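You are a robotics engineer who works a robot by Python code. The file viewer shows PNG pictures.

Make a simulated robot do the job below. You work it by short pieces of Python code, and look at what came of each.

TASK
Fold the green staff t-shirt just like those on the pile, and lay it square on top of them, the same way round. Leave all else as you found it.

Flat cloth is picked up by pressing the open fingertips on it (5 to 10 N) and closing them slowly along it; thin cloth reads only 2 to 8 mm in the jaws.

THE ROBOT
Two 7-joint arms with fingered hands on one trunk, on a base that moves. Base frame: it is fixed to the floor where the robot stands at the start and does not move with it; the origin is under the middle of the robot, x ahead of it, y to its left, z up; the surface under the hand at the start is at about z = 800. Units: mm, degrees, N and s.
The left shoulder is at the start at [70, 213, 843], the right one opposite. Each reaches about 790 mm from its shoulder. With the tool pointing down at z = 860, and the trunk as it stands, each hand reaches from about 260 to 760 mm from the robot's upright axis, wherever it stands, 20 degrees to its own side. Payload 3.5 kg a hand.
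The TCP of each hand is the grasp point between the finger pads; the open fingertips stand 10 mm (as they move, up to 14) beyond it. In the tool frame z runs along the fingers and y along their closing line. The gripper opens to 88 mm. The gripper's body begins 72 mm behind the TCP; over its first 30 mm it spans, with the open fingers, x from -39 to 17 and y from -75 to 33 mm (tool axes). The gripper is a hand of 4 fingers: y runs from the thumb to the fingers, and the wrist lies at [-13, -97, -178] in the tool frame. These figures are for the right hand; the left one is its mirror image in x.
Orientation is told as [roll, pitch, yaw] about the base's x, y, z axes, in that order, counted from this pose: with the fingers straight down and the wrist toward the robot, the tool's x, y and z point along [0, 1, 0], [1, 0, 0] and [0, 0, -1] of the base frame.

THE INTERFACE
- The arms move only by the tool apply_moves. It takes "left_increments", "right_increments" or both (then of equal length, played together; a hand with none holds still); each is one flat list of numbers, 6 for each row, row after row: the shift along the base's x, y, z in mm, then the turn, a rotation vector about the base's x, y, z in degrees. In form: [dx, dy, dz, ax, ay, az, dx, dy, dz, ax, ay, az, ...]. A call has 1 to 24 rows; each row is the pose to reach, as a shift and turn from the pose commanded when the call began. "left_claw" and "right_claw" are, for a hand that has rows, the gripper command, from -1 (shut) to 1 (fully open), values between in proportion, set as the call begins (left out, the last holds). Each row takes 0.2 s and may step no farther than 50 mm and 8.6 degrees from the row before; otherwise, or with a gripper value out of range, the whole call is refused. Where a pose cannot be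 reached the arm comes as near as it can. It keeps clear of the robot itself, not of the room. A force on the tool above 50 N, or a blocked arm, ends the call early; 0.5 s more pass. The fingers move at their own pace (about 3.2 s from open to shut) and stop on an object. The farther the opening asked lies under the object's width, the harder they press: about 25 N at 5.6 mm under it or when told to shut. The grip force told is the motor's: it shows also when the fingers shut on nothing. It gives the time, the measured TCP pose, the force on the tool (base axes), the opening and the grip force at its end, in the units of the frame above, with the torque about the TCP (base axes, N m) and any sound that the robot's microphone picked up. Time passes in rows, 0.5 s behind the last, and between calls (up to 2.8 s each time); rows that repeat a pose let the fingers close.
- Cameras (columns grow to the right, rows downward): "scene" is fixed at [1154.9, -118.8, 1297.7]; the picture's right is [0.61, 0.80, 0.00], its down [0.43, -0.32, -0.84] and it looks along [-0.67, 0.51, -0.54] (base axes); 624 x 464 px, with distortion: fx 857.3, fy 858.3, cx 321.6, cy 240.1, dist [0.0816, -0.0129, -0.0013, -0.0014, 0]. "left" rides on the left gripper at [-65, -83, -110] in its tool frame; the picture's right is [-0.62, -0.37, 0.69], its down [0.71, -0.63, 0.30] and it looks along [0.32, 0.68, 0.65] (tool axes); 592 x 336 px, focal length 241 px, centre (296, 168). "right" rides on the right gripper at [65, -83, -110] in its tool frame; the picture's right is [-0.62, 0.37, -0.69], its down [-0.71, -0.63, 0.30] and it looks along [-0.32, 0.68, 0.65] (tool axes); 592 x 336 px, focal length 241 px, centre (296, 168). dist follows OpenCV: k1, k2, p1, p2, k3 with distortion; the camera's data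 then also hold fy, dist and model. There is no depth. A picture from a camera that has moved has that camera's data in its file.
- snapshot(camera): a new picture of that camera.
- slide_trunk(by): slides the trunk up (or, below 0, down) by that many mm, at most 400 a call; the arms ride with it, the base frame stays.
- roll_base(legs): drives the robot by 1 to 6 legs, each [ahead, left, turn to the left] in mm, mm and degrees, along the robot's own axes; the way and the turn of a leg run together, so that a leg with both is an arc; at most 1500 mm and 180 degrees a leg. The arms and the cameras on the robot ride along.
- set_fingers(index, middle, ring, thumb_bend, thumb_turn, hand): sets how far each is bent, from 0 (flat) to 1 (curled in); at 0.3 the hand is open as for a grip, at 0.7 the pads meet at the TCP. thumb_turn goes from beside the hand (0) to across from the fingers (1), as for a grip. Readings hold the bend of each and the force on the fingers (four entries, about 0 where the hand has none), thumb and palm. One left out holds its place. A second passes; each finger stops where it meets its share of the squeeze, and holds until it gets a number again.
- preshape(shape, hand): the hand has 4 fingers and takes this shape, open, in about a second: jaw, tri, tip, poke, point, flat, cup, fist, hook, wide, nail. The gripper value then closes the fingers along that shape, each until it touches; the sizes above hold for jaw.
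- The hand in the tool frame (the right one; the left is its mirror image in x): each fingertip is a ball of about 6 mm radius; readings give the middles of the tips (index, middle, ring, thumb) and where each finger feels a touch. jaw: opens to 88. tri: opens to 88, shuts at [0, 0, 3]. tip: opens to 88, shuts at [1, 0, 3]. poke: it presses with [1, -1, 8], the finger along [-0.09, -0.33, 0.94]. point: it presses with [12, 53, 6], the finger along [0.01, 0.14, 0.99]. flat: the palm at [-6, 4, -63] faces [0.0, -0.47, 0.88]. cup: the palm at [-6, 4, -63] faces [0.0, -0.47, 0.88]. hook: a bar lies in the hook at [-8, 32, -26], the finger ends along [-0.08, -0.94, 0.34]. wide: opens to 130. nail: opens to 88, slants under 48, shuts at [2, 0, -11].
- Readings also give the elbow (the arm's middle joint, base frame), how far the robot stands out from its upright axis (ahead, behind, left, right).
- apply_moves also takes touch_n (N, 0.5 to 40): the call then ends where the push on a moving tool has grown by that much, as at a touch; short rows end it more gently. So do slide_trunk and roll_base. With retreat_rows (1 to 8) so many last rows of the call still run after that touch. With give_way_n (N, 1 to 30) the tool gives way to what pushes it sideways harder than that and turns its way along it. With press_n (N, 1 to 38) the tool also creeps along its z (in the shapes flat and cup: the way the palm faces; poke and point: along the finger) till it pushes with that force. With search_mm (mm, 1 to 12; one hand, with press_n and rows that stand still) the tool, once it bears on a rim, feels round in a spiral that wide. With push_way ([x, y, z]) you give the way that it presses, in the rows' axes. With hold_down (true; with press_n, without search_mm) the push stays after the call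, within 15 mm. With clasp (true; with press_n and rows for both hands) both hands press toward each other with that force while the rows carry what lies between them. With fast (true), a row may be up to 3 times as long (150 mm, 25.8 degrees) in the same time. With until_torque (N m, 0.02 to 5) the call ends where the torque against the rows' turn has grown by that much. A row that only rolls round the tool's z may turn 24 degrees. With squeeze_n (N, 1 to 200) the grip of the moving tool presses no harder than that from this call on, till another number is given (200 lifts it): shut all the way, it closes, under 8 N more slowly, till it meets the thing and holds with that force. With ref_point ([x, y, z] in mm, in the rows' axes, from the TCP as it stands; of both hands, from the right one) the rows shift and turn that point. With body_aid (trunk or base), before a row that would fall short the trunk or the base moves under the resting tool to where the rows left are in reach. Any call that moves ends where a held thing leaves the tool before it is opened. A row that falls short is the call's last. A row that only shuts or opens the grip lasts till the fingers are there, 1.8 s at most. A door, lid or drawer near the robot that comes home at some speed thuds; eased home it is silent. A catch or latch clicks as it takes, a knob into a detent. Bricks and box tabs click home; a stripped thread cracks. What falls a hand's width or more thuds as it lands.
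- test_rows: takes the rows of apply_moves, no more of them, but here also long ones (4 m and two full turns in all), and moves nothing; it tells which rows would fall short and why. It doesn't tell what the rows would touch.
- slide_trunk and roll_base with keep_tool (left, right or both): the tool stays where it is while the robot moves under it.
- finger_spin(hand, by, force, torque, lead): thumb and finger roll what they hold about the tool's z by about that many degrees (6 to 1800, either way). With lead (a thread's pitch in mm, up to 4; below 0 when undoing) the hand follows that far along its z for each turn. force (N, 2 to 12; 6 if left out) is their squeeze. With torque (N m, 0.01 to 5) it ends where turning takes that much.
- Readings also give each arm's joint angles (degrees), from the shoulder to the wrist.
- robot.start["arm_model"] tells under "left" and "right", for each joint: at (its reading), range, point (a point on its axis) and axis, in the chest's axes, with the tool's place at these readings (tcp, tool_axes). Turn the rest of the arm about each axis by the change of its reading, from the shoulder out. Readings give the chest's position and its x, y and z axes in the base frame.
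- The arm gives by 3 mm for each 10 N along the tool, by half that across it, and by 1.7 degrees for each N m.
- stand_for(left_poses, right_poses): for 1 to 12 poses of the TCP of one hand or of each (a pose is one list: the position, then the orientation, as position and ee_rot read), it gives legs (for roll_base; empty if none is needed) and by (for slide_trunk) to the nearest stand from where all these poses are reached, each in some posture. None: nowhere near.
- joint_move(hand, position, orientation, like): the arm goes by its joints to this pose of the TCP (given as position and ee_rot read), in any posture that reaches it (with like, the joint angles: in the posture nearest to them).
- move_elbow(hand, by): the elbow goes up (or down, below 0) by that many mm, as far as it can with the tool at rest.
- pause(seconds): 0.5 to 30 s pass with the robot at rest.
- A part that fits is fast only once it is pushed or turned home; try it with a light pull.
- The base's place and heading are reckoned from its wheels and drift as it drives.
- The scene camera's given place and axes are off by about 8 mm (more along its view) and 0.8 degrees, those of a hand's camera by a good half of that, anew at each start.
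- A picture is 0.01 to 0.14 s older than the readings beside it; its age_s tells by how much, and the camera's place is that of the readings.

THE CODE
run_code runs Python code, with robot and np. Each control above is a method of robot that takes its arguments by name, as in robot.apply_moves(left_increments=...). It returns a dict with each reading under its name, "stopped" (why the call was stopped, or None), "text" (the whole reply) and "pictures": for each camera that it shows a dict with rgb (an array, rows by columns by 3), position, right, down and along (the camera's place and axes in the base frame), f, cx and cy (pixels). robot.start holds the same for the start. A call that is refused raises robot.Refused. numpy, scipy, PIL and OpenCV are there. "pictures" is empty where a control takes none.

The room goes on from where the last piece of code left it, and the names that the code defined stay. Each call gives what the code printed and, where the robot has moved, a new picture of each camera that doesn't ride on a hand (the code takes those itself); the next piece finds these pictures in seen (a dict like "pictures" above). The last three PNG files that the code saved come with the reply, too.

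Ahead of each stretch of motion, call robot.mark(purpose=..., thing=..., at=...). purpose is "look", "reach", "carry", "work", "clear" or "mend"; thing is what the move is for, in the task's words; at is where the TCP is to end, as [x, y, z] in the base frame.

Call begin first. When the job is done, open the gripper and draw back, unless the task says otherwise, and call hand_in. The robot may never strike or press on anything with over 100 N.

Request:
begin()

```text
The code runs in /workdir/runs/start0.
t: 0.0
left_position: [417.6, 375.4, 935.3]
left_ee_rot: [-0.3, -0.2, -0.4]
left_force: [0.0, 0.0, 0.0]
left_torque: [0.0, 0.0, 0.0]
left_grip_width: 87.7
left_grasp_force: 0.2
left_shape: jaw
left_bend: [0.3, 0.3, 0.3, 0.3, 0.97]
left_finger forces: [0.1, 0.0, 0.0, 0.0, 0.0, 0.0]
left_fingertips: [[-5.2, 48.6, 1.9], [8.2, 50.2, 3.3], [22.4, 50.0, 0.3], [0.3, -49.6, 0.7]]
left_joint angles: [162.1, -10.7, -71.5, 96.7, -75.1, -32.5, 5.2]
left_elbow: [169.1, 185.2, 1120.9]
right_position: [559.8, -29.7, 960.8]
right_ee_rot: [0.1, 0.4, 0.0]
right_force: [0.0, 0.0, 0.0]
right_torque: [0.0, 0.0, 0.0]
right_grip_width: 87.7
right_grasp_force: 0.0
right_shape: jaw
right_bend: [0.3, 0.3, 0.3, 0.3, 0.97]
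right_finger forces: [0.0, 0.1, 0.0, 0.0, 0.0, 0.0]
right_fingertips: [[5.0, 48.4, 2.6], [-9.2, 49.8, 3.3], [-22.9, 49.6, 0.0], [-0.3, -50.2, 0.8]]
right_joint angles: [155.8, -8.3, 35.9, 60.9, 47.1, -51.7, -14.3]
right_elbow: [210.0, -152.9, 1096.9]
trunk travel left (down, up): [-406.0, 434.0]
robot x, y, heading: [-4.3, -1.4, 0.1]
stands out: [620.0, 260.0, 430.0, 270.0]
chest position: [2.1, 0.7, 842.6]
chest axes: [[1.0, 0.0, -0.0025], [0.0, 1.0, -0.001], [0.0025, 0.001, 1.0]]
at 0 s; pictures: scene
```

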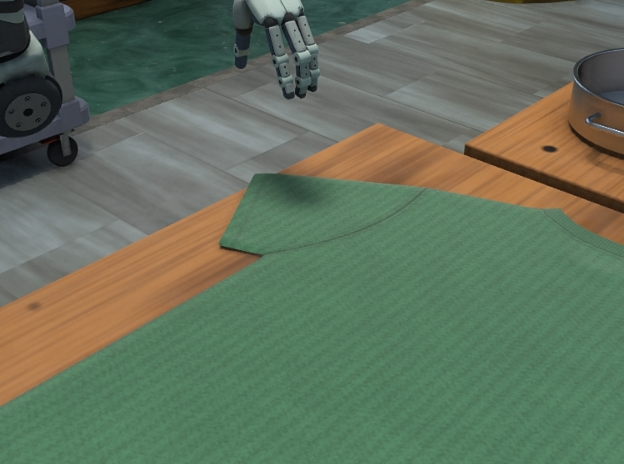

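```python
from PIL import Image
import cv2, json
def save(p,name,scale=2):
    im=Image.fromarray(p['rgb']); im=im.resize((im.width*scale,im.height*scale),Image.LANCZOS); im.save(name)
P={}
for c in ['scene','left','right']:
    r=robot.snapshot(camera=c)
    P[c]=r['pictures'][c]
    save(P[c],c+'.png')
    print(c,{k:v for k,v in P[c].items() if k!='rgb'})
print(robot.start.keys())
print(robot.start['arm_model'])
```

```text
scene {'position': array([1154.9, -118.8, 1297.7]), 'right': array([0.6051, 0.7962, 0.    ]), 'down': array([ 0.4265, -0.3241, -0.8444]), 'along': array([-0.6723,  0.511 , -0.5356]), 'f': 857.3, 'cx': 321.6, 'cy': 240.1, 'fy': 858.3, 'dist': array([ 0.0816, -0.0129, -0.0013, -0.0014,  0.    ]), 'model': 'radial', 'age_s': 0.031}
left {'position': array([ 333.6,  311.8, 1045.5]), 'right': array([-0.3684, -0.6219, -0.691 ]), 'down': array([-0.6248,  0.716 , -0.3113]), 'along': array([ 0.6884,  0.317 , -0.6524]), 'f': 241.2, 'cx': 296.0, 'cy': 168.0, 'age_s': 0.023}
right {'position': array([ 478.8,   35.1, 1071.4]), 'right': array([ 0.3727, -0.6208,  0.6897]), 'down': array([-0.631 , -0.7146, -0.3023]), 'along': array([ 0.6804, -0.3226, -0.658 ]), 'f': 241.2, 'cx': 296.0, 'cy': 168.0, 'age_s': 0.032}
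dict_keys(['stopped', 'text', 't', 'left_position', 'left_ee_rot', 'left_force', 'left_torque', 'left_grip_width', 'left_grasp_force', 'left_shape', 'left_bend', 'left_finger forces', 'left_fingertips', 'left_joint angles', 'left_elbow', 'right_position', 'right_ee_rot', 'right_force', 'right_torque', 'right_grip_width', 'right_grasp_force', 'right_shape', 'right_bend', 'right_finger forces', 'right_fingertips', 'right_joint angles', 'right_elbow', 'trunk travel left (down, up)', 'robot x, y, heading', 'stands out', 'chest position', 'chest axes', 'pictures', 'arm_model'])
{'left': {'at': [162.1, -10.7, -71.54, 96.73, -75.12, -32.49, 5.24], 'range': [[-66.0, 170.0], [-23.0, 147.0], [-147.0, 147.0], [2.0, 144.0], [-84.0, 84.0], [-115.0, 115.0], [-172.0, 172.0]], 'point': [[67.9, 144.6, 0.5], [67.9, 212.1, 0.5], [94.4, 195.6, 83.4], [166.5, 184.0, 278.7], [246.7, 391.7, 297.4], [314.5, 387.6, 272.6], [348.0, 387.2, 228.9]], 'axis': [[0.0, -1.0, -0.001], [-0.9524, -0.0003, 0.3049], [-0.2996, 0.1866, -0.9356], [-0.8855, 0.3107, 0.3455], [0.3391, -0.0761, 0.9377], [-0.0795, -0.9955, -0.052], [-0.6084, 0.0071, 0.7936]], 'slides': [False, False, False, False, False, False, False], 'tcp': [412.8, 373.7, 95.6], 'tool_axes': [[0.007, 1.0, -0.0036], [0.9999, -0.007, 0.0084], [0.0083, -0.0037, -1.0]]}, 'right': {'at': [155.79, -8.34, 35.93, 60.89, 47.12, -51.66, -14.29], 'range': [[-66.0, 170.0], [-23.0, 147.0], [-147.0, 147.0], [2.0, 144.0], [-84.0, 84.0], [-115.0, 115.0], [-172.0, 172.0]], 'point': [[67.9, -146.2, 0.2], [67.9, -213.7, 0.1], [103.6, -200.9, 80.1], [207.3, -154.4, 255.0], [387.5, -30.9, 302.1], [458.4, -44.9, 299.2], [491.4, -44.8, 255.2]], 'axis': [[0.0, -1.0, -0.001], [0.9131, 0.0004, -0.4077], [0.4034, 0.1441, 0.9036], [-0.5836, 0.8011, 0.1328], [-0.0096, 0.1567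, -0.9876], [-0.1979, -0.9684, -0.1518], [0.6005, 0.0026, -0.7996]], 'slides': [False, False, False, False, False, False, False], 'tcp': [555.0, -31.7, 121.3], 'tool_axes': [[0.0005, 1.0, 0.0037], [1.0, -0.0005, -0.0017], [-0.0017, 0.0037, -1.0]]}}
at 0 s; pictures: scene.png, left.png, right.png
```

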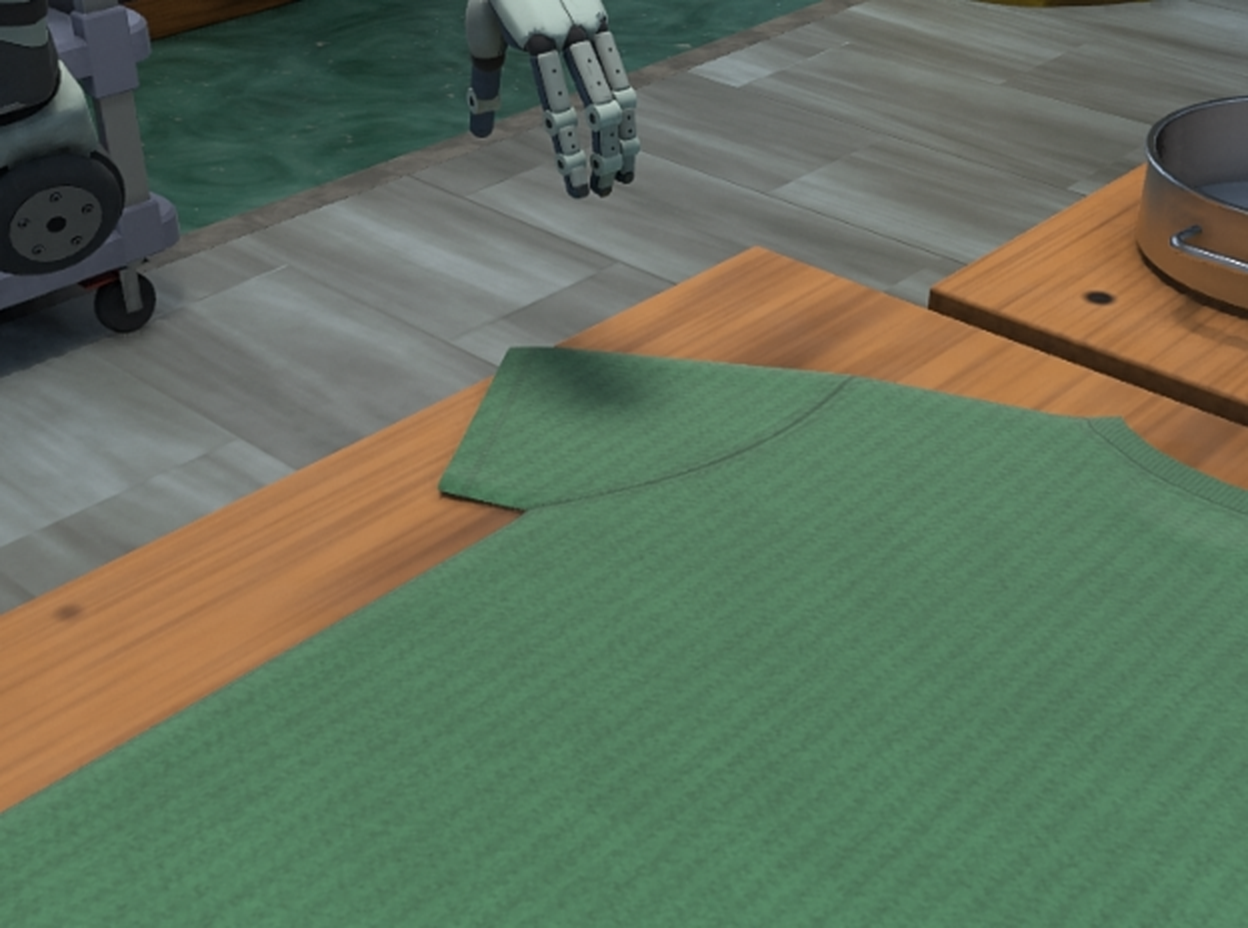

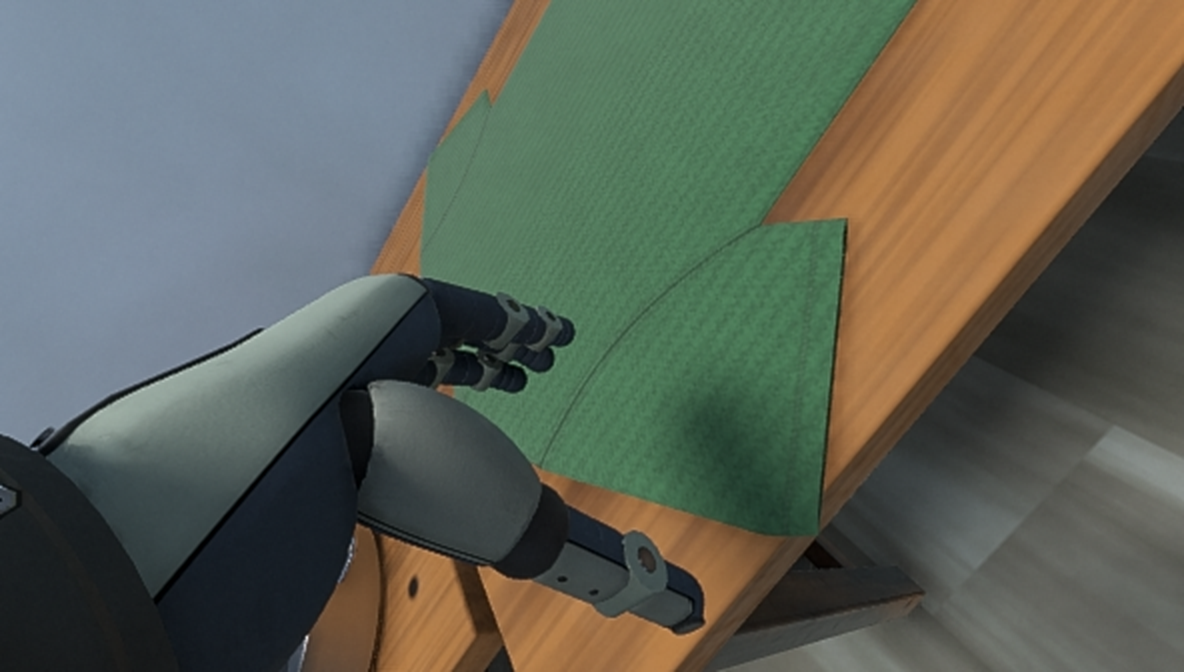

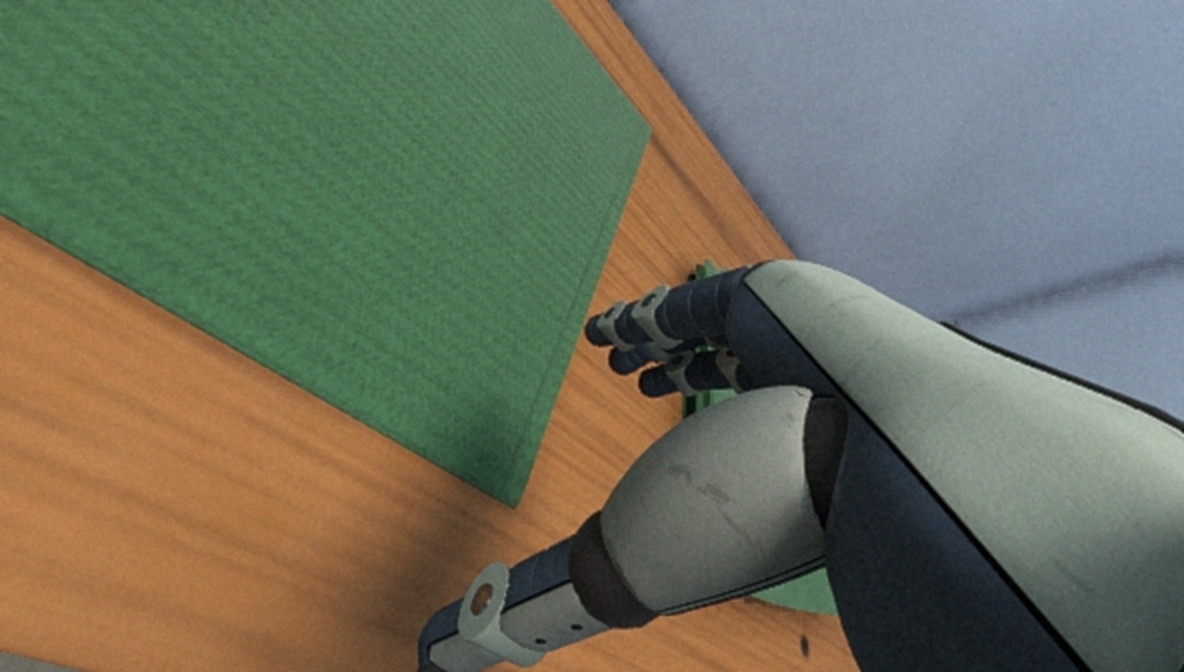

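```python
from scipy.spatial.transform import Rotation as Rot
def proj(p,X):
    X=np.asarray(X,float); d=X-p['position']
    x=d@p['right']; y=d@p['down']; z=d@p['along']
    zz=np.where(z>1,z,np.nan)
    a=x/zz;b=y/zz
    if 'dist' in p:
        k1,k2,p1,p2,k3=p['dist']; r2=a*a+b*b
        s=1+k1*r2+k2*r2**2+k3*r2**3
        bad=r2>0.8
        a,b=a*s+2*p1*a*b+p2*(r2+2*a*a), b*s+p1*(r2+2*b*b)+2*p2*a*b
        a=np.where(bad,np.nan,a)
    return np.stack([p['f']*a+p['cx'],p.get('fy',p['f'])*b+p['cy']],-1)
def ray(p,u,v):
    if 'dist' in p:
        K=np.array([[p['f'],0,p['cx']],[0,p['fy'],p['cy']],[0,0,1]])
        a,b=cv2.undistortPoints(np.array([[[u,v]]],float),K,np.array(p['dist'],float))[0,0]
    else: a=(u-p['cx'])/p['f']; b=(v-p['cy'])/p['f']
    d=a*p['right']+b*p['down']+p['along']; return d/np.linalg.norm(d)
def hit(p,u,v,z=800):
    d=ray(p,u,v); return p['position']+d*(z-p['position'][2])/d[2]
def ortho(p,z=800,xr=(250,1250),yr=(-800,800),s=0.8,grid=100,name=None):
    # up = +x, left = +y
    H=int((xr[1]-xr[0])*s);W=int((yr[1]-yr[0])*s)
    xs=xr[1]-(np.arange(H))/s; ys=yr[1]-(np.arange(W))/s
    X=np.stack(np.broadcast_arrays(xs[:,None],ys[None,:],z),-1)
    uv=np.nan_to_num(proj(p,X),nan=-100).astype(np.float32)
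    im=cv2.remap(np.ascontiguousarray(p['rgb']),uv[...,0],uv[...,1],cv2.INTER_CUBIC)
    if grid:
        ov=im.copy()
        for x in range(int(np.ceil(xr[0]/grid))*grid,int(xr[1])+1,grid):
            r=int(round((xr[1]-x)*s)); cv2.line(ov,(0,r),(W,r),(255,255,255),1)
        for y in range(int(np.ceil(yr[0]/grid))*grid,int(yr[1])+1,grid):
            c=int(round((yr[1]-y)*s)); cv2.line(ov,(c,0),(c,H),(255,255,255),1)
        im=cv2.addWeighted(im,0.75,ov,0.25,0)
        for x in range(int(np.ceil(xr[0]/grid))*grid,int(xr[1])+1,grid):
            r=int(round((xr[1]-x)*s)); cv2.putText(im,str(x),(2,r-2),0,0.4,(255,255,0),1)
        for y in range(int(np.ceil(yr[0]/grid))*grid,int(yr[1])+1,grid):
            c=int(round((yr[1]-y)*s)); cv2.putText(im,str(y),(c+2,12),0,0.4,(255,255,0),1)
    if name: Image.fromarray(im).save(name)
    return im
for c in P: ortho(P[c],name='o_'+c+'.png')
```

```text
at 0 s; pictures: o_scene.png, o_left.png, o_right.png
```

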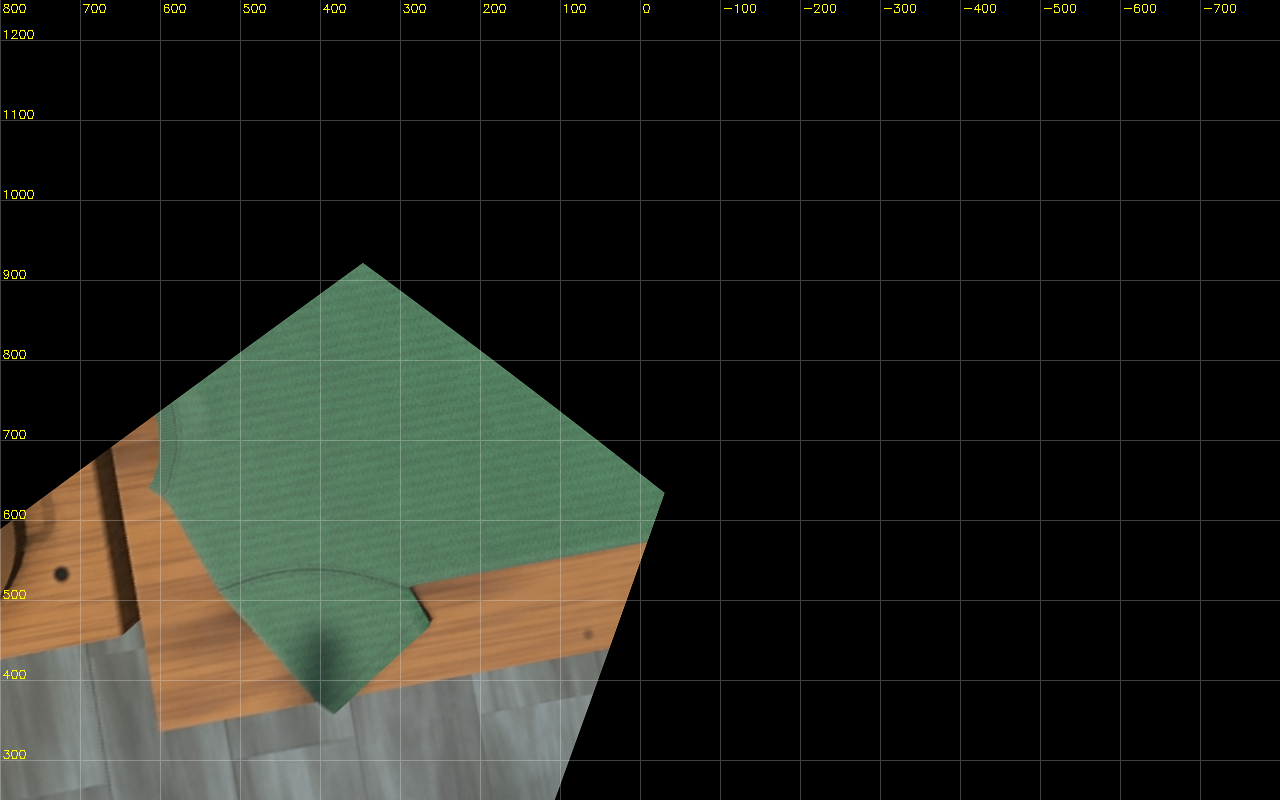

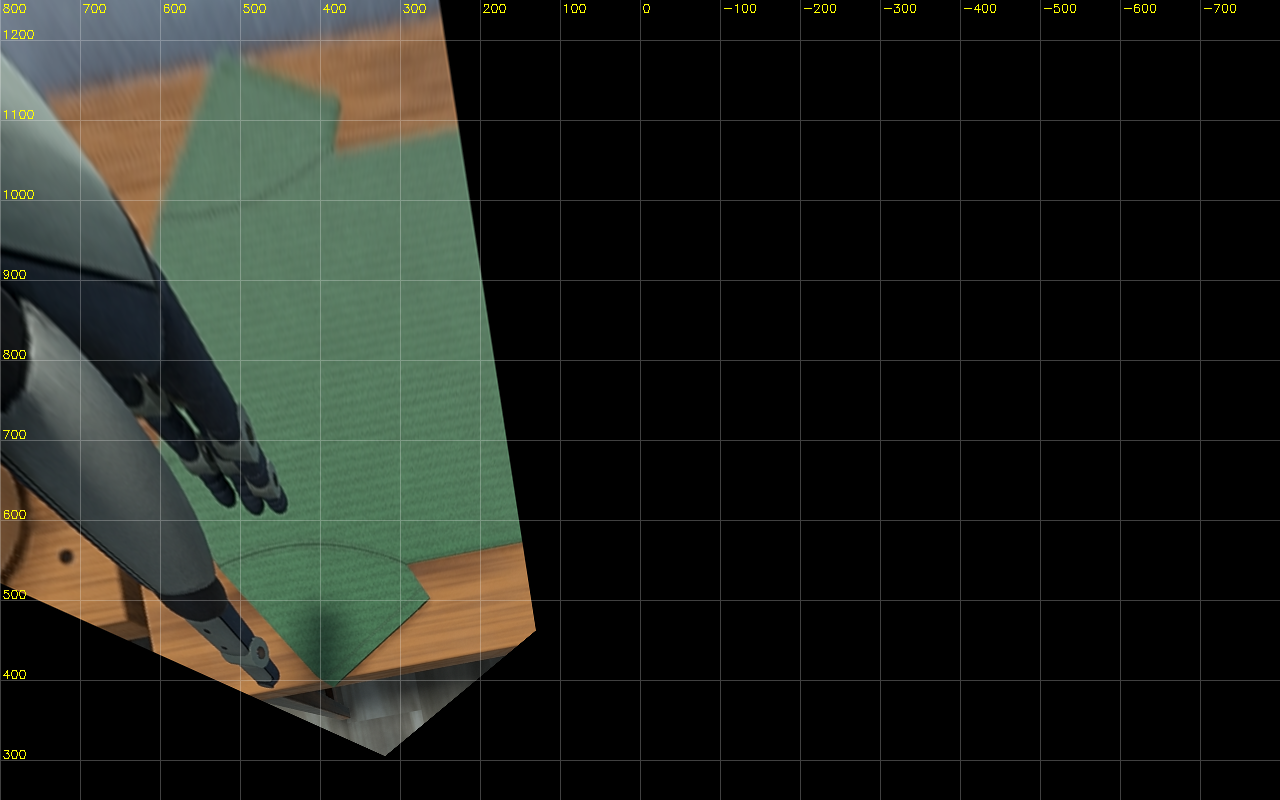

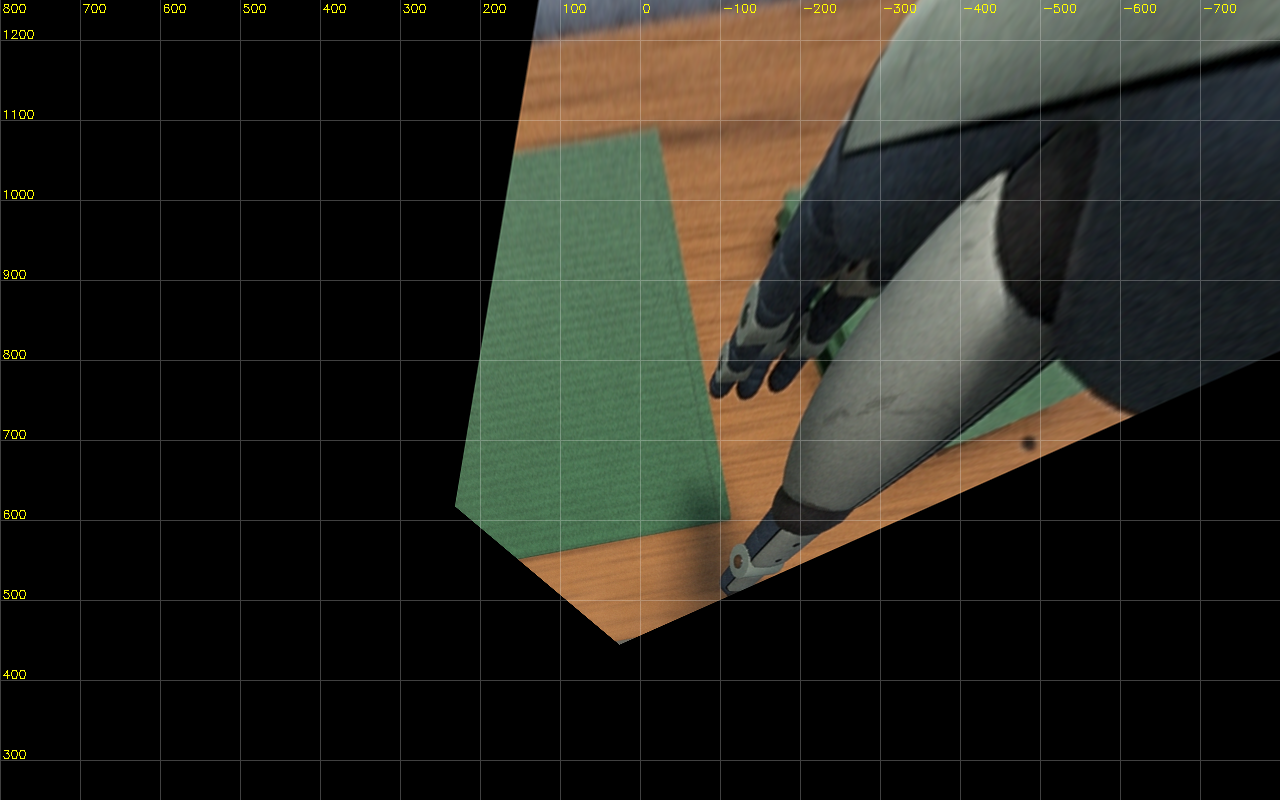

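```python
R0=np.array([[0,1,0],[1,0,0],[0,0,-1]],float).T
def Rm(rpy): return Rot.from_euler('xyz',rpy,degrees=True)
last=robot.start
def state():
    global last
    return last
def pose(h,r=None):
    r=r or last
    return np.array(r[h+'_position'],float), np.array(r[h+'_ee_rot'],float)
def show(r,keys=('position','ee_rot','force','grip_width','grasp_force')):
    print('t',r.get('t'),'stopped:',r.get('stopped'))
    for h in ('left','right'):
        print(' ',h,{k:r.get(h+'_'+k) for k in keys})
def cam_at(h,pos,rpy):
    Rt=Rm(rpy).as_matrix()@R0
    if h=='right': o,ri,do,al=[65,-83,-110],[-0.62,0.37,-0.69],[-0.71,-0.63,0.30],[-0.32,0.68,0.65]
    else: o,ri,do,al=[-65,-83,-110],[-0.62,-0.37,0.69],[0.71,-0.63,0.30],[0.32,0.68,0.65]
    return dict(position=np.array(pos)+Rt@o,right=Rt@ri,down=Rt@do,along=Rt@al,f=241.2,cx=296,cy=168)
def inc(h,pos,rpy,p0=None,r0=None):
    if p0 is None: p0,r0=pose(h)
    return list(np.array(pos,float)-p0)+list((Rm(rpy)*Rm(r0).inv()).as_rotvec(degrees=True))
pile=np.array([[1000,-170,830],[1060,-560,830],[780,-620,830],[680,-250,830]])
for pos,rpy in [([640,-330,1020],[0,0,-35]),([640,-400,1020],[0,0,-25]),([660,-400,1020],[0,-10,-25]),([620,-330,1040],[0,-10,-40]),([620,-450,1020],[0,-10,-20])]:
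    c=cam_at('right',pos,rpy)
    print(pos,rpy,c['position'].round(),proj(c,pile).round().tolist())
    print(robot.test_rows(right_increments=inc('right',pos,rpy))['text'])
```

```text
[640, -330, 1020] [0, 0, -35] [ 609. -229. 1130.] [[81.0, -58.0], [299.0, 63.0], [327.0, 177.0], [95.0, 198.0]]
right hand would fall short: row 1 (row 1: the arm is stretched; short by 23.0 mm and 2.0 degrees; the last pose is in reach with the trunk moved by 150.0 mm; with body_aid the robot looks for a place from which the rows are in reach)
right fingertips at the last pose, as now bent (base frame): [[682.0, -355.0, 1019.0], [675.0, -367.0, 1018.0], [667.0, -379.0, 1021.0], [598.0, -302.0, 1020.0]]
[640, -400, 1020] [0, 0, -25] [ 592. -306. 1130.] [[84.0, -76.0], [300.0, 74.0], [313.0, 191.0], [13.0, 159.0]]
right hand would fall short: row 1 (row 1: the arm is stretched; short by 47.0 mm and 3.0 degrees; the last pose is in reach with the trunk moved by 150.0 mm; with body_aid the robot looks for a place from which the rows are in reach)
right fingertips at the last pose, as now bent (base frame): [[685.0, -417.0, 1019.0], [680.0, -430.0, 1018.0], [675.0, -443.0, 1021.0], [594.0, -380.0, 1020.0]]
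[660, -400, 1020] [0, -10, -25] [ 596. -298. 1114.] [[45.0, -46.0], [273.0, 102.0], [294.0, 218.0], [-62.0, 207.0]]
right hand would fall short: row 1 (row 1: the arm is stretched; short by 6.0 mm and 0.0 degrees; the last pose is in reach with the trunk moved by 100.0 mm; with body_aid the robot looks for a place from which the rows are in reach)
right fingertips at the last pose, as now bent (base frame): [[705.0, -417.0, 1027.0], [700.0, -430.0, 1026.0], [694.0, -443.0, 1029.0], [614.0, -380.0, 1011.0]]
[620, -330, 1040] [0, -10, -40] [ 585. -215. 1134.] [[9.0, -46.0], [253.0, 72.0], [291.0, 177.0], [52.0, 216.0]]
every row is in reach
right fingertips at the last pose, as now bent (base frame): [[659.0, -359.0, 1047.0], [651.0, -370.0, 1046.0], [642.0, -380.0, 1049.0], [581.0, -300.0, 1031.0]]
[620, -450, 1020] [0, -10, -20] [ 547. -354. 1114.] [[55.0, -71.0], [269.0, 91.0], [280.0, 200.0], [-95.0, 116.0]]
every row is in reach
right fingertips at the last pose, as now bent (base frame): [[666.0, -463.0, 1027.0], [663.0, -477.0, 1026.0], [657.0, -490.0, 1029.0], [573.0, -434.0, 1011.0]]
at 0 s; pictures: scene
```

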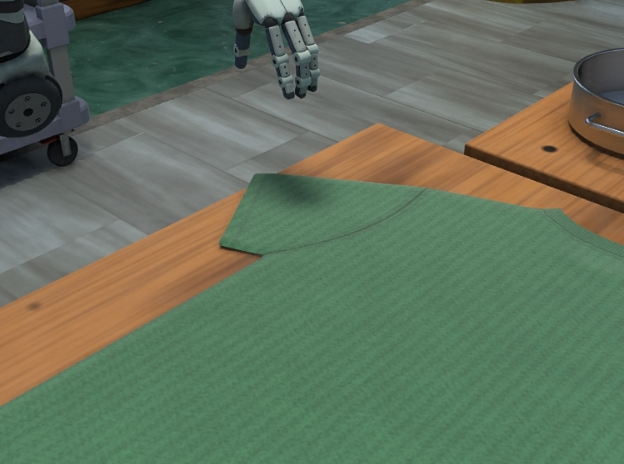

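```python
print('caster',hit(P['scene'],62,165,0),'wheel',hit(P['scene'],25,136,0), 'frame',hit(P['scene'],88,118,110))
freeR=np.array([(5,5),(587,5),(587,190),(470,150),(385,120),(285,155),(295,205),(280,245),(200,305),(200,331),(5,331)],np.float32)
def margin(c,pts,poly=freeR):
    uv=proj(c,pts)
    if np.isnan(uv).any(): return -1e3
    return min(cv2.pointPolygonTest(poly,(float(u),float(v)),True) for u,v in uv)
def dens(q,n=5):
    return np.concatenate([np.linspace(q[i],q[(i+1)%len(q)],n,endpoint=False) for i in range(len(q))])
pile=np.array([[1000,-170,800],[1060,-560,830],[780,-600,830],[680,-250,800]])
res=[]
for x in (560,620,680):
 for y in (-150,-250,-350,-450):
  for z in (1000,1060):
   for roll in (-20,0,20):
    for pit in (0,-15,-30,-45):
     for yaw in (-60,-45,-30,-15):
        c=cam_at('right',[x,y,z],[roll,pit,yaw]); m=margin(c,dens(pile))
        if m>0: res.append((m,cv2.contourArea(proj(c,pile).astype(np.float32)),[x,y,z],[roll,pit,yaw]))
res.sort(key=lambda a:-a[1]*min(a[0],20))
for a in res[:20]: print(a)
```

```text
caster [-1344.59223678   723.56962903     0.        ] wheel [-1623.05917328   710.49867962     0.        ] frame [-1398.97816759   855.28409424   110.        ]
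(19.296926498413086, 23967.90062373918, [560, -250, 1000], [-20, -45, -15])
(21.400224685668945, 22920.048251173786, [560, -250, 1060], [-20, -30, -15])
(16.78009033203125, 26449.757653222652, [680, -150, 1060], [-20, -30, -30])
(19.361915588378906, 22361.38593714079, [620, -150, 1000], [-20, -45, -30])
(35.87324142456055, 21526.497295331937, [620, -150, 1060], [-20, -30, -30])
(15.73171806335449, 26622.964593782213, [560, -250, 1000], [20, 0, -60])
(18.609319165912673, 21227.11590370626, [560, -250, 1060], [0, -30, -30])
(16.420172935678757, 23405.276310793895, [560, -250, 1060], [20, 0, -60])
(18.243379846682387, 19911.89726281754, [620, -150, 1060], [0, -30, -45])
(19.940834045410156, 18072.758113685413, [620, -150, 1000], [-20, -30, -30])
(21.320472717285156, 17990.132792316457, [560, -150, 1000], [-20, -45, -30])
(30.81595071647177, 16938.584005399098, [560, -150, 1060], [0, -30, -45])
(11.428235711491809, 29379.914656337205, [560, -350, 1000], [20, 0, -45])
(14.918651580810547, 21044.596416547574, [620, -150, 1000], [0, -45, -45])
(13.047721586684432, 21171.030173410225, [680, -150, 1060], [-20, -15, -30])
(12.344427490234375, 22266.992597052886, [680, -150, 1000], [-20, -30, -30])
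(16.198020901474667, 16581.722979618236, [560, -150, 1060], [20, -30, -60])
(14.100366592407225, 17796.04563571119, [560, -150, 1060], [-20, -30, -30])
(10.303271484375, 22628.201742608944, [560, -250, 1000], [0, -45, -30])
(7.479794462102104, 29913.152154272662, [620, -250, 1060], [0, -15, -45])
at 0 s; pictures: none, as the robot has not moved
```

```python
def smooth(n): 
    t=np.arange(1,n+1)/n
    return t
def rows_to(h,pos,rpy,n=None,p0=None,r0=None,step=40,astep=7):
    d=np.array(inc(h,pos,rpy,p0,r0))
    if n is None: n=int(max(1,np.ceil(np.linalg.norm(d[:3])/step),np.ceil(np.linalg.norm(d[3:])/astep)))
    return np.array([d*t for t in smooth(n)])
def flat(a): return [float(round(v,3)) for v in np.asarray(a).ravel()]
tp,tr=[620,-250,1055],[0,-20,-42]
rows=rows_to('right',tp,tr)
t=robot.test_rows(right_increments=flat(rows))['text'];print(t)
if 'every row' in t:
    robot.mark(purpose='look',thing='pile of folded t-shirts',at=tp)
    last=robot.apply_moves(right_increments=flat(rows)); show(last)
    p=robot.snapshot(camera='right')['pictures']['right']; P['pile1']=p
    save(p,'right.png',3); ortho(p,z=830,xr=(550,1200),yr=(-800,0),s=1.5,name='o_right.png')
```

```text
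every row is in reach
right fingertips at the last pose, as now bent (base frame): [[657.0, -279.0, 1071.0], [649.0, -290.0, 1070.0], [638.0, -300.0, 1073.0], [584.0, -220.0, 1038.0]]
t 2.5 stopped: None
  left {'position': [417.8, 375.1, 935.4], 'ee_rot': [-0.4, -0.1, -0.4], 'force': [-0.1, 0.0, -0.1], 'grip_width': 87.7, 'grasp_force': 0.1}
  right {'position': [620.1, -251.0, 1055.3], 'ee_rot': [-0.1, -20.1, -41.8], 'force': [-0.7, 0.4, -0.2], 'grip_width': 87.7, 'grasp_force': 0.1}
at 2 s; pictures: scene, right.png, o_right.png
```

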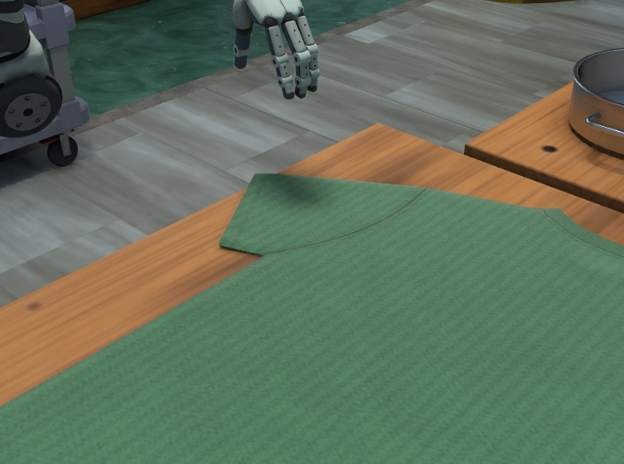

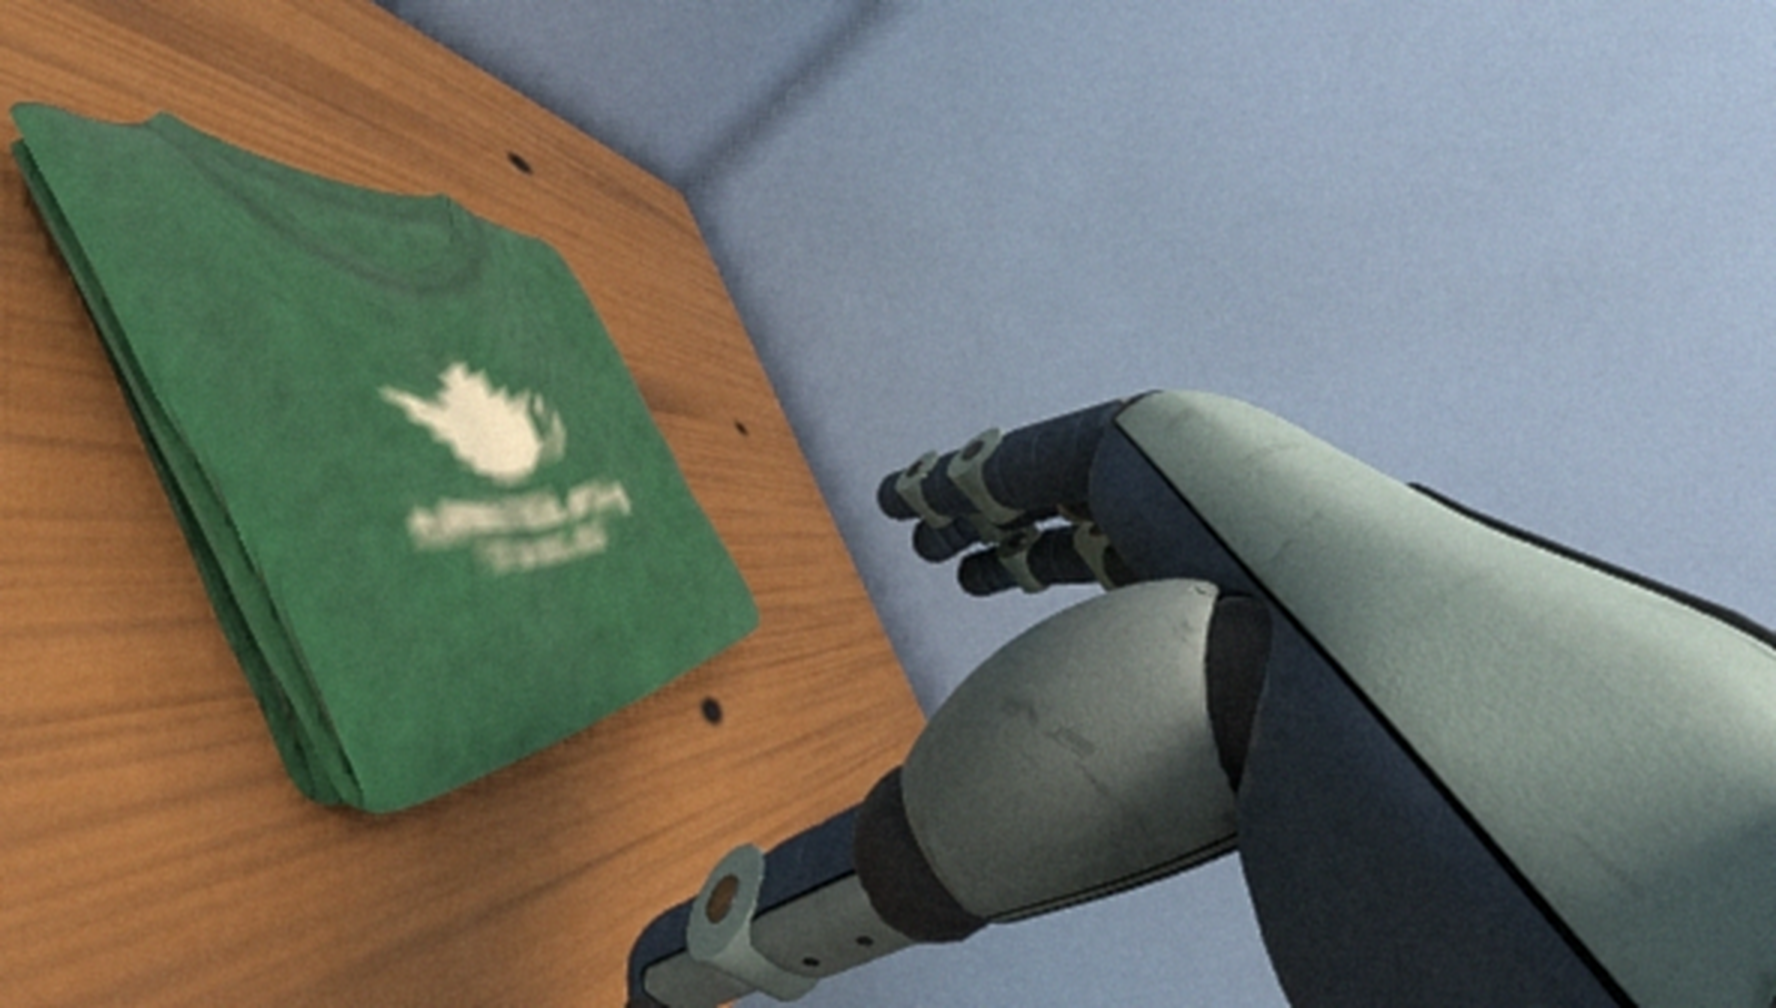

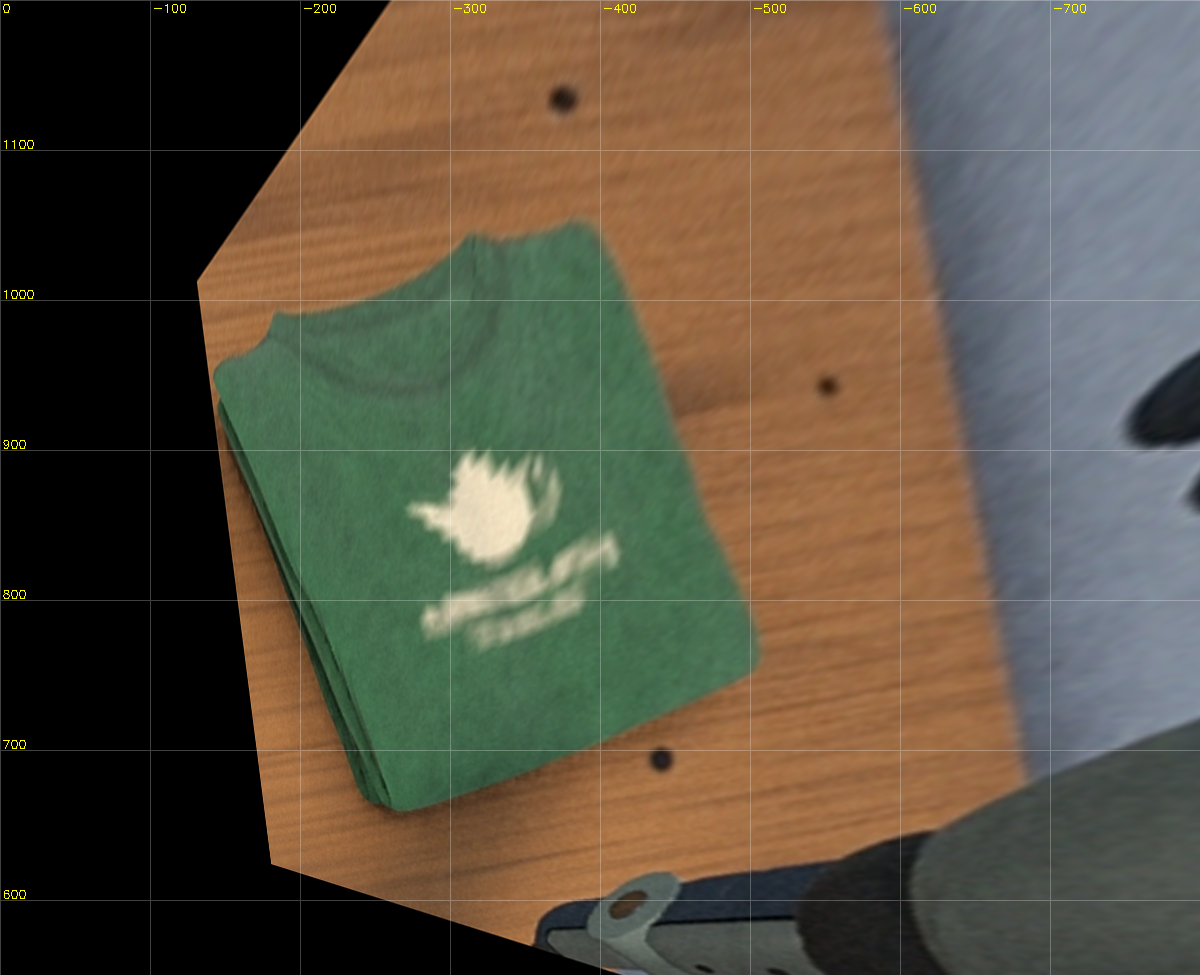

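```python
def crop(p,box,s,name,gamma=1.0):
    im=Image.fromarray((255*(p['rgb']/255.)**gamma).astype(np.uint8)).crop(box); im=im.resize((im.width*s,im.height*s),Image.BICUBIC); im.save(name)
def tri(obs):
    A=np.zeros((3,3));b=np.zeros(3)
    for p,u,v in obs:
        d=ray(p,u,v);M=np.eye(3)-np.outer(d,d);A+=M;b+=M@p['position']
    X=np.linalg.solve(A,b)
    return X.round(1),[ (proj(p,X)-[u,v]).round(1).tolist() for p,u,v in obs]
def avg(cam,n=6):
    ps=[robot.snapshot(camera=cam)['pictures'][cam] for i in range(n)]
    p=dict(ps[-1]); p['rgb']=np.mean([q['rgb'].astype(float) for q in ps],0).round().astype(np.uint8); return p
P['pile1']=avg('right')
crop(P['pile1'],(0,20,160,290),5,'a.png',0.6)
crop(P['right'],(320,110,440,336),6,'b.png',0.6)
print(tri([(P['right'],402,322.5),(P['pile1'],236.7,236.3)]))
print(tri([(P['left'],381,112.5),(P['scene'],262,255.5)]))
print(tri([(P['left'],423.5,109),(P['scene'],220,244.5)]))
print(tri([(P['left'],206.5,293),(P['scene'],549.5,149)]))
print(tri([(P['left'],271,233),(P['scene'],426,188.5)]))
```

```text
(array([ 697.3, -469.5,  806.2]), [[-0.9, -4.2], [2.3, 3.0]])
(array([530. , 286.8, 810.4]), [[5.9, -2.4], [6.3, -2.3]])
(array([490.4, 260.2, 812.7]), [[6.5, -2.9], [5.9, -1.3]])
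(array([547.3, 704.2, 809.4]), [[-1.0, 0.3], [-0.6, 1.1]])
(array([528.6, 511.7, 812.1]), [[1.0, -0.2], [0.8, -1.0]])
at 2 s; pictures: a.png, b.png
```

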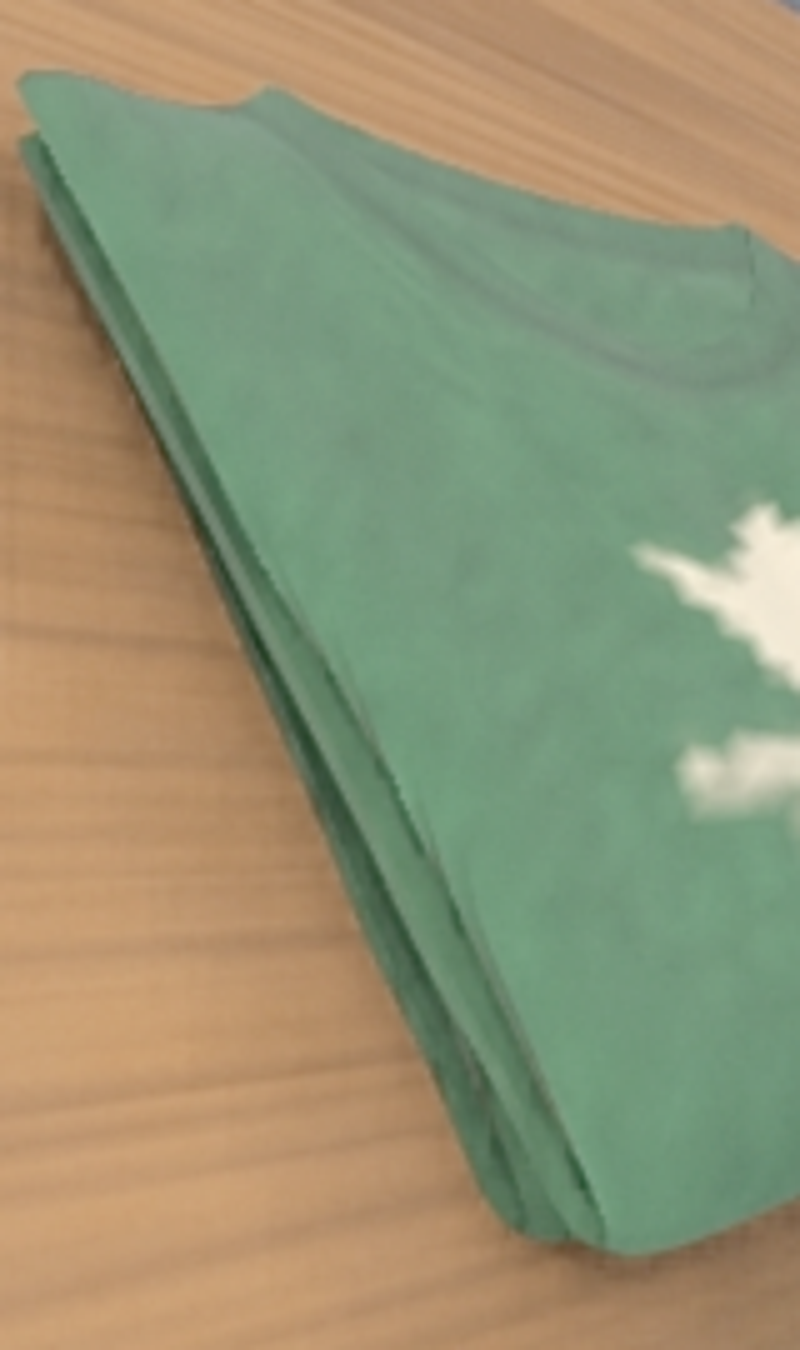

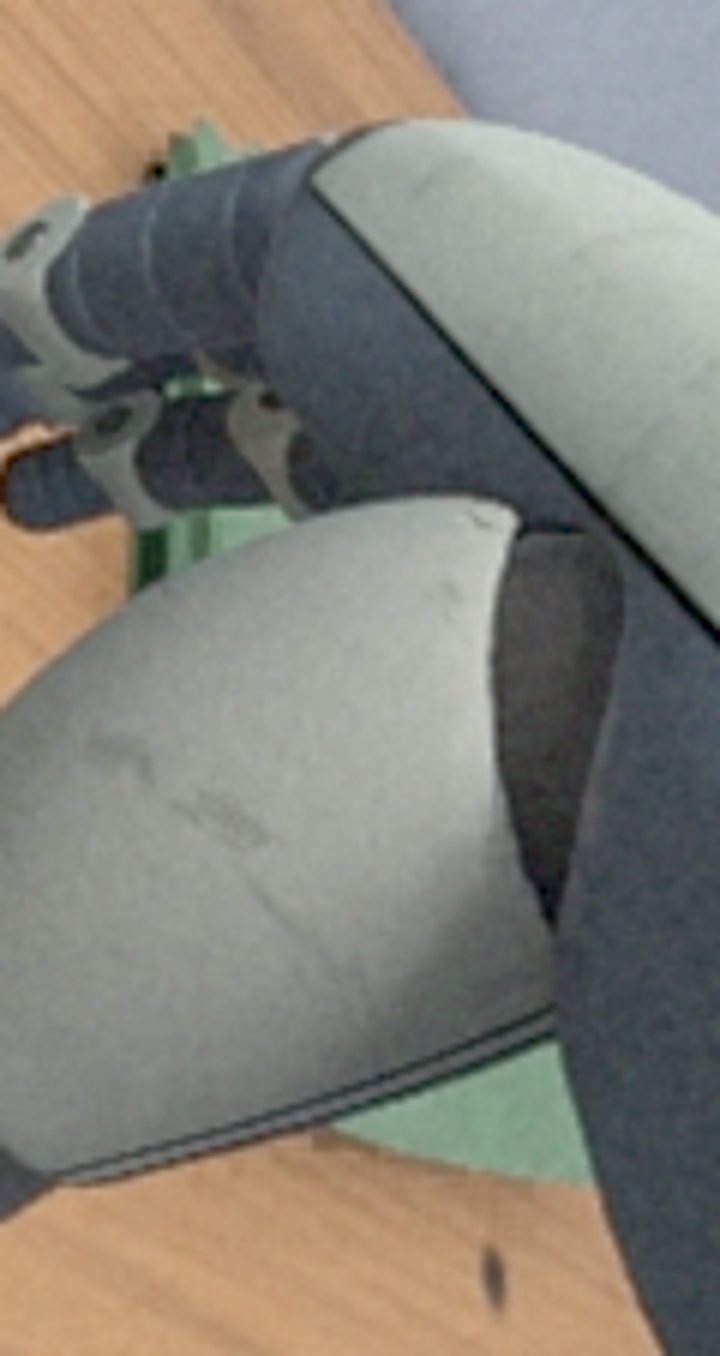

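```python
TH=10.4
def T2B(u,v,z=None,th=None):
    a=np.radians(TH if th is None else th); x=u*np.cos(a)-v*np.sin(a); y=u*np.sin(a)+v*np.cos(a)
    return np.stack(np.broadcast_arrays(x,y,z),-1) if z is not None else np.array([x,y])
def B2T(X):
    X=np.asarray(X,float);a=np.radians(TH)
    o=X.copy(); o[...,0]=X[...,0]*np.cos(a)+X[...,1]*np.sin(a); o[...,1]=-X[...,0]*np.sin(a)+X[...,1]*np.cos(a); return o
def orthoT(p,z=808,ur=(380,1250),vr=(-320,560),s=1.2,grid=50,name=None,gamma=1.0):
    H=int((ur[1]-ur[0])*s);W=int((vr[1]-vr[0])*s)
    us=ur[1]-(np.arange(H))/s; vs=vr[1]-(np.arange(W))/s
    X=T2B(us[:,None],vs[None,:],z)
    uv=np.nan_to_num(proj(p,X),nan=-100).astype(np.float32)
    src=(255*(p['rgb']/255.)**gamma).astype(np.uint8)
    im=cv2.remap(np.ascontiguousarray(src),uv[...,0],uv[...,1],cv2.INTER_CUBIC)
    if grid:
        ov=im.copy()
        xs=range(int(np.ceil(ur[0]/grid))*grid,int(ur[1])+1,grid); ys=range(int(np.ceil(vr[0]/grid))*grid,int(vr[1])+1,grid)
        for x in xs: r=int(round((ur[1]-x)*s)); cv2.line(ov,(0,r),(W,r),(255,255,255),1)
        for y in ys: c=int(round((vr[1]-y)*s)); cv2.line(ov,(c,0),(c,H),(255,255,255),1)
        im=cv2.addWeighted(im,0.8,ov,0.2,0)
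        for x in xs: r=int(round((ur[1]-x)*s)); cv2.putText(im,str(x),(2,r-2),0,0.4,(255,255,0),1)
        for y in ys: c=int(round((vr[1]-y)*s)); cv2.putText(im,str(y),(c+2,12),0,0.4,(255,255,0),1)
    if name: Image.fromarray(im).save(name)
    return im
P['left']=avg('left'); P['scene']=avg('scene')
orthoT(P['left'],name='a.png');orthoT(P['right'],name='b.png');orthoT(P['scene'],name='c.png')
```

```text
at 2 s; pictures: a.png, b.png, c.png
```

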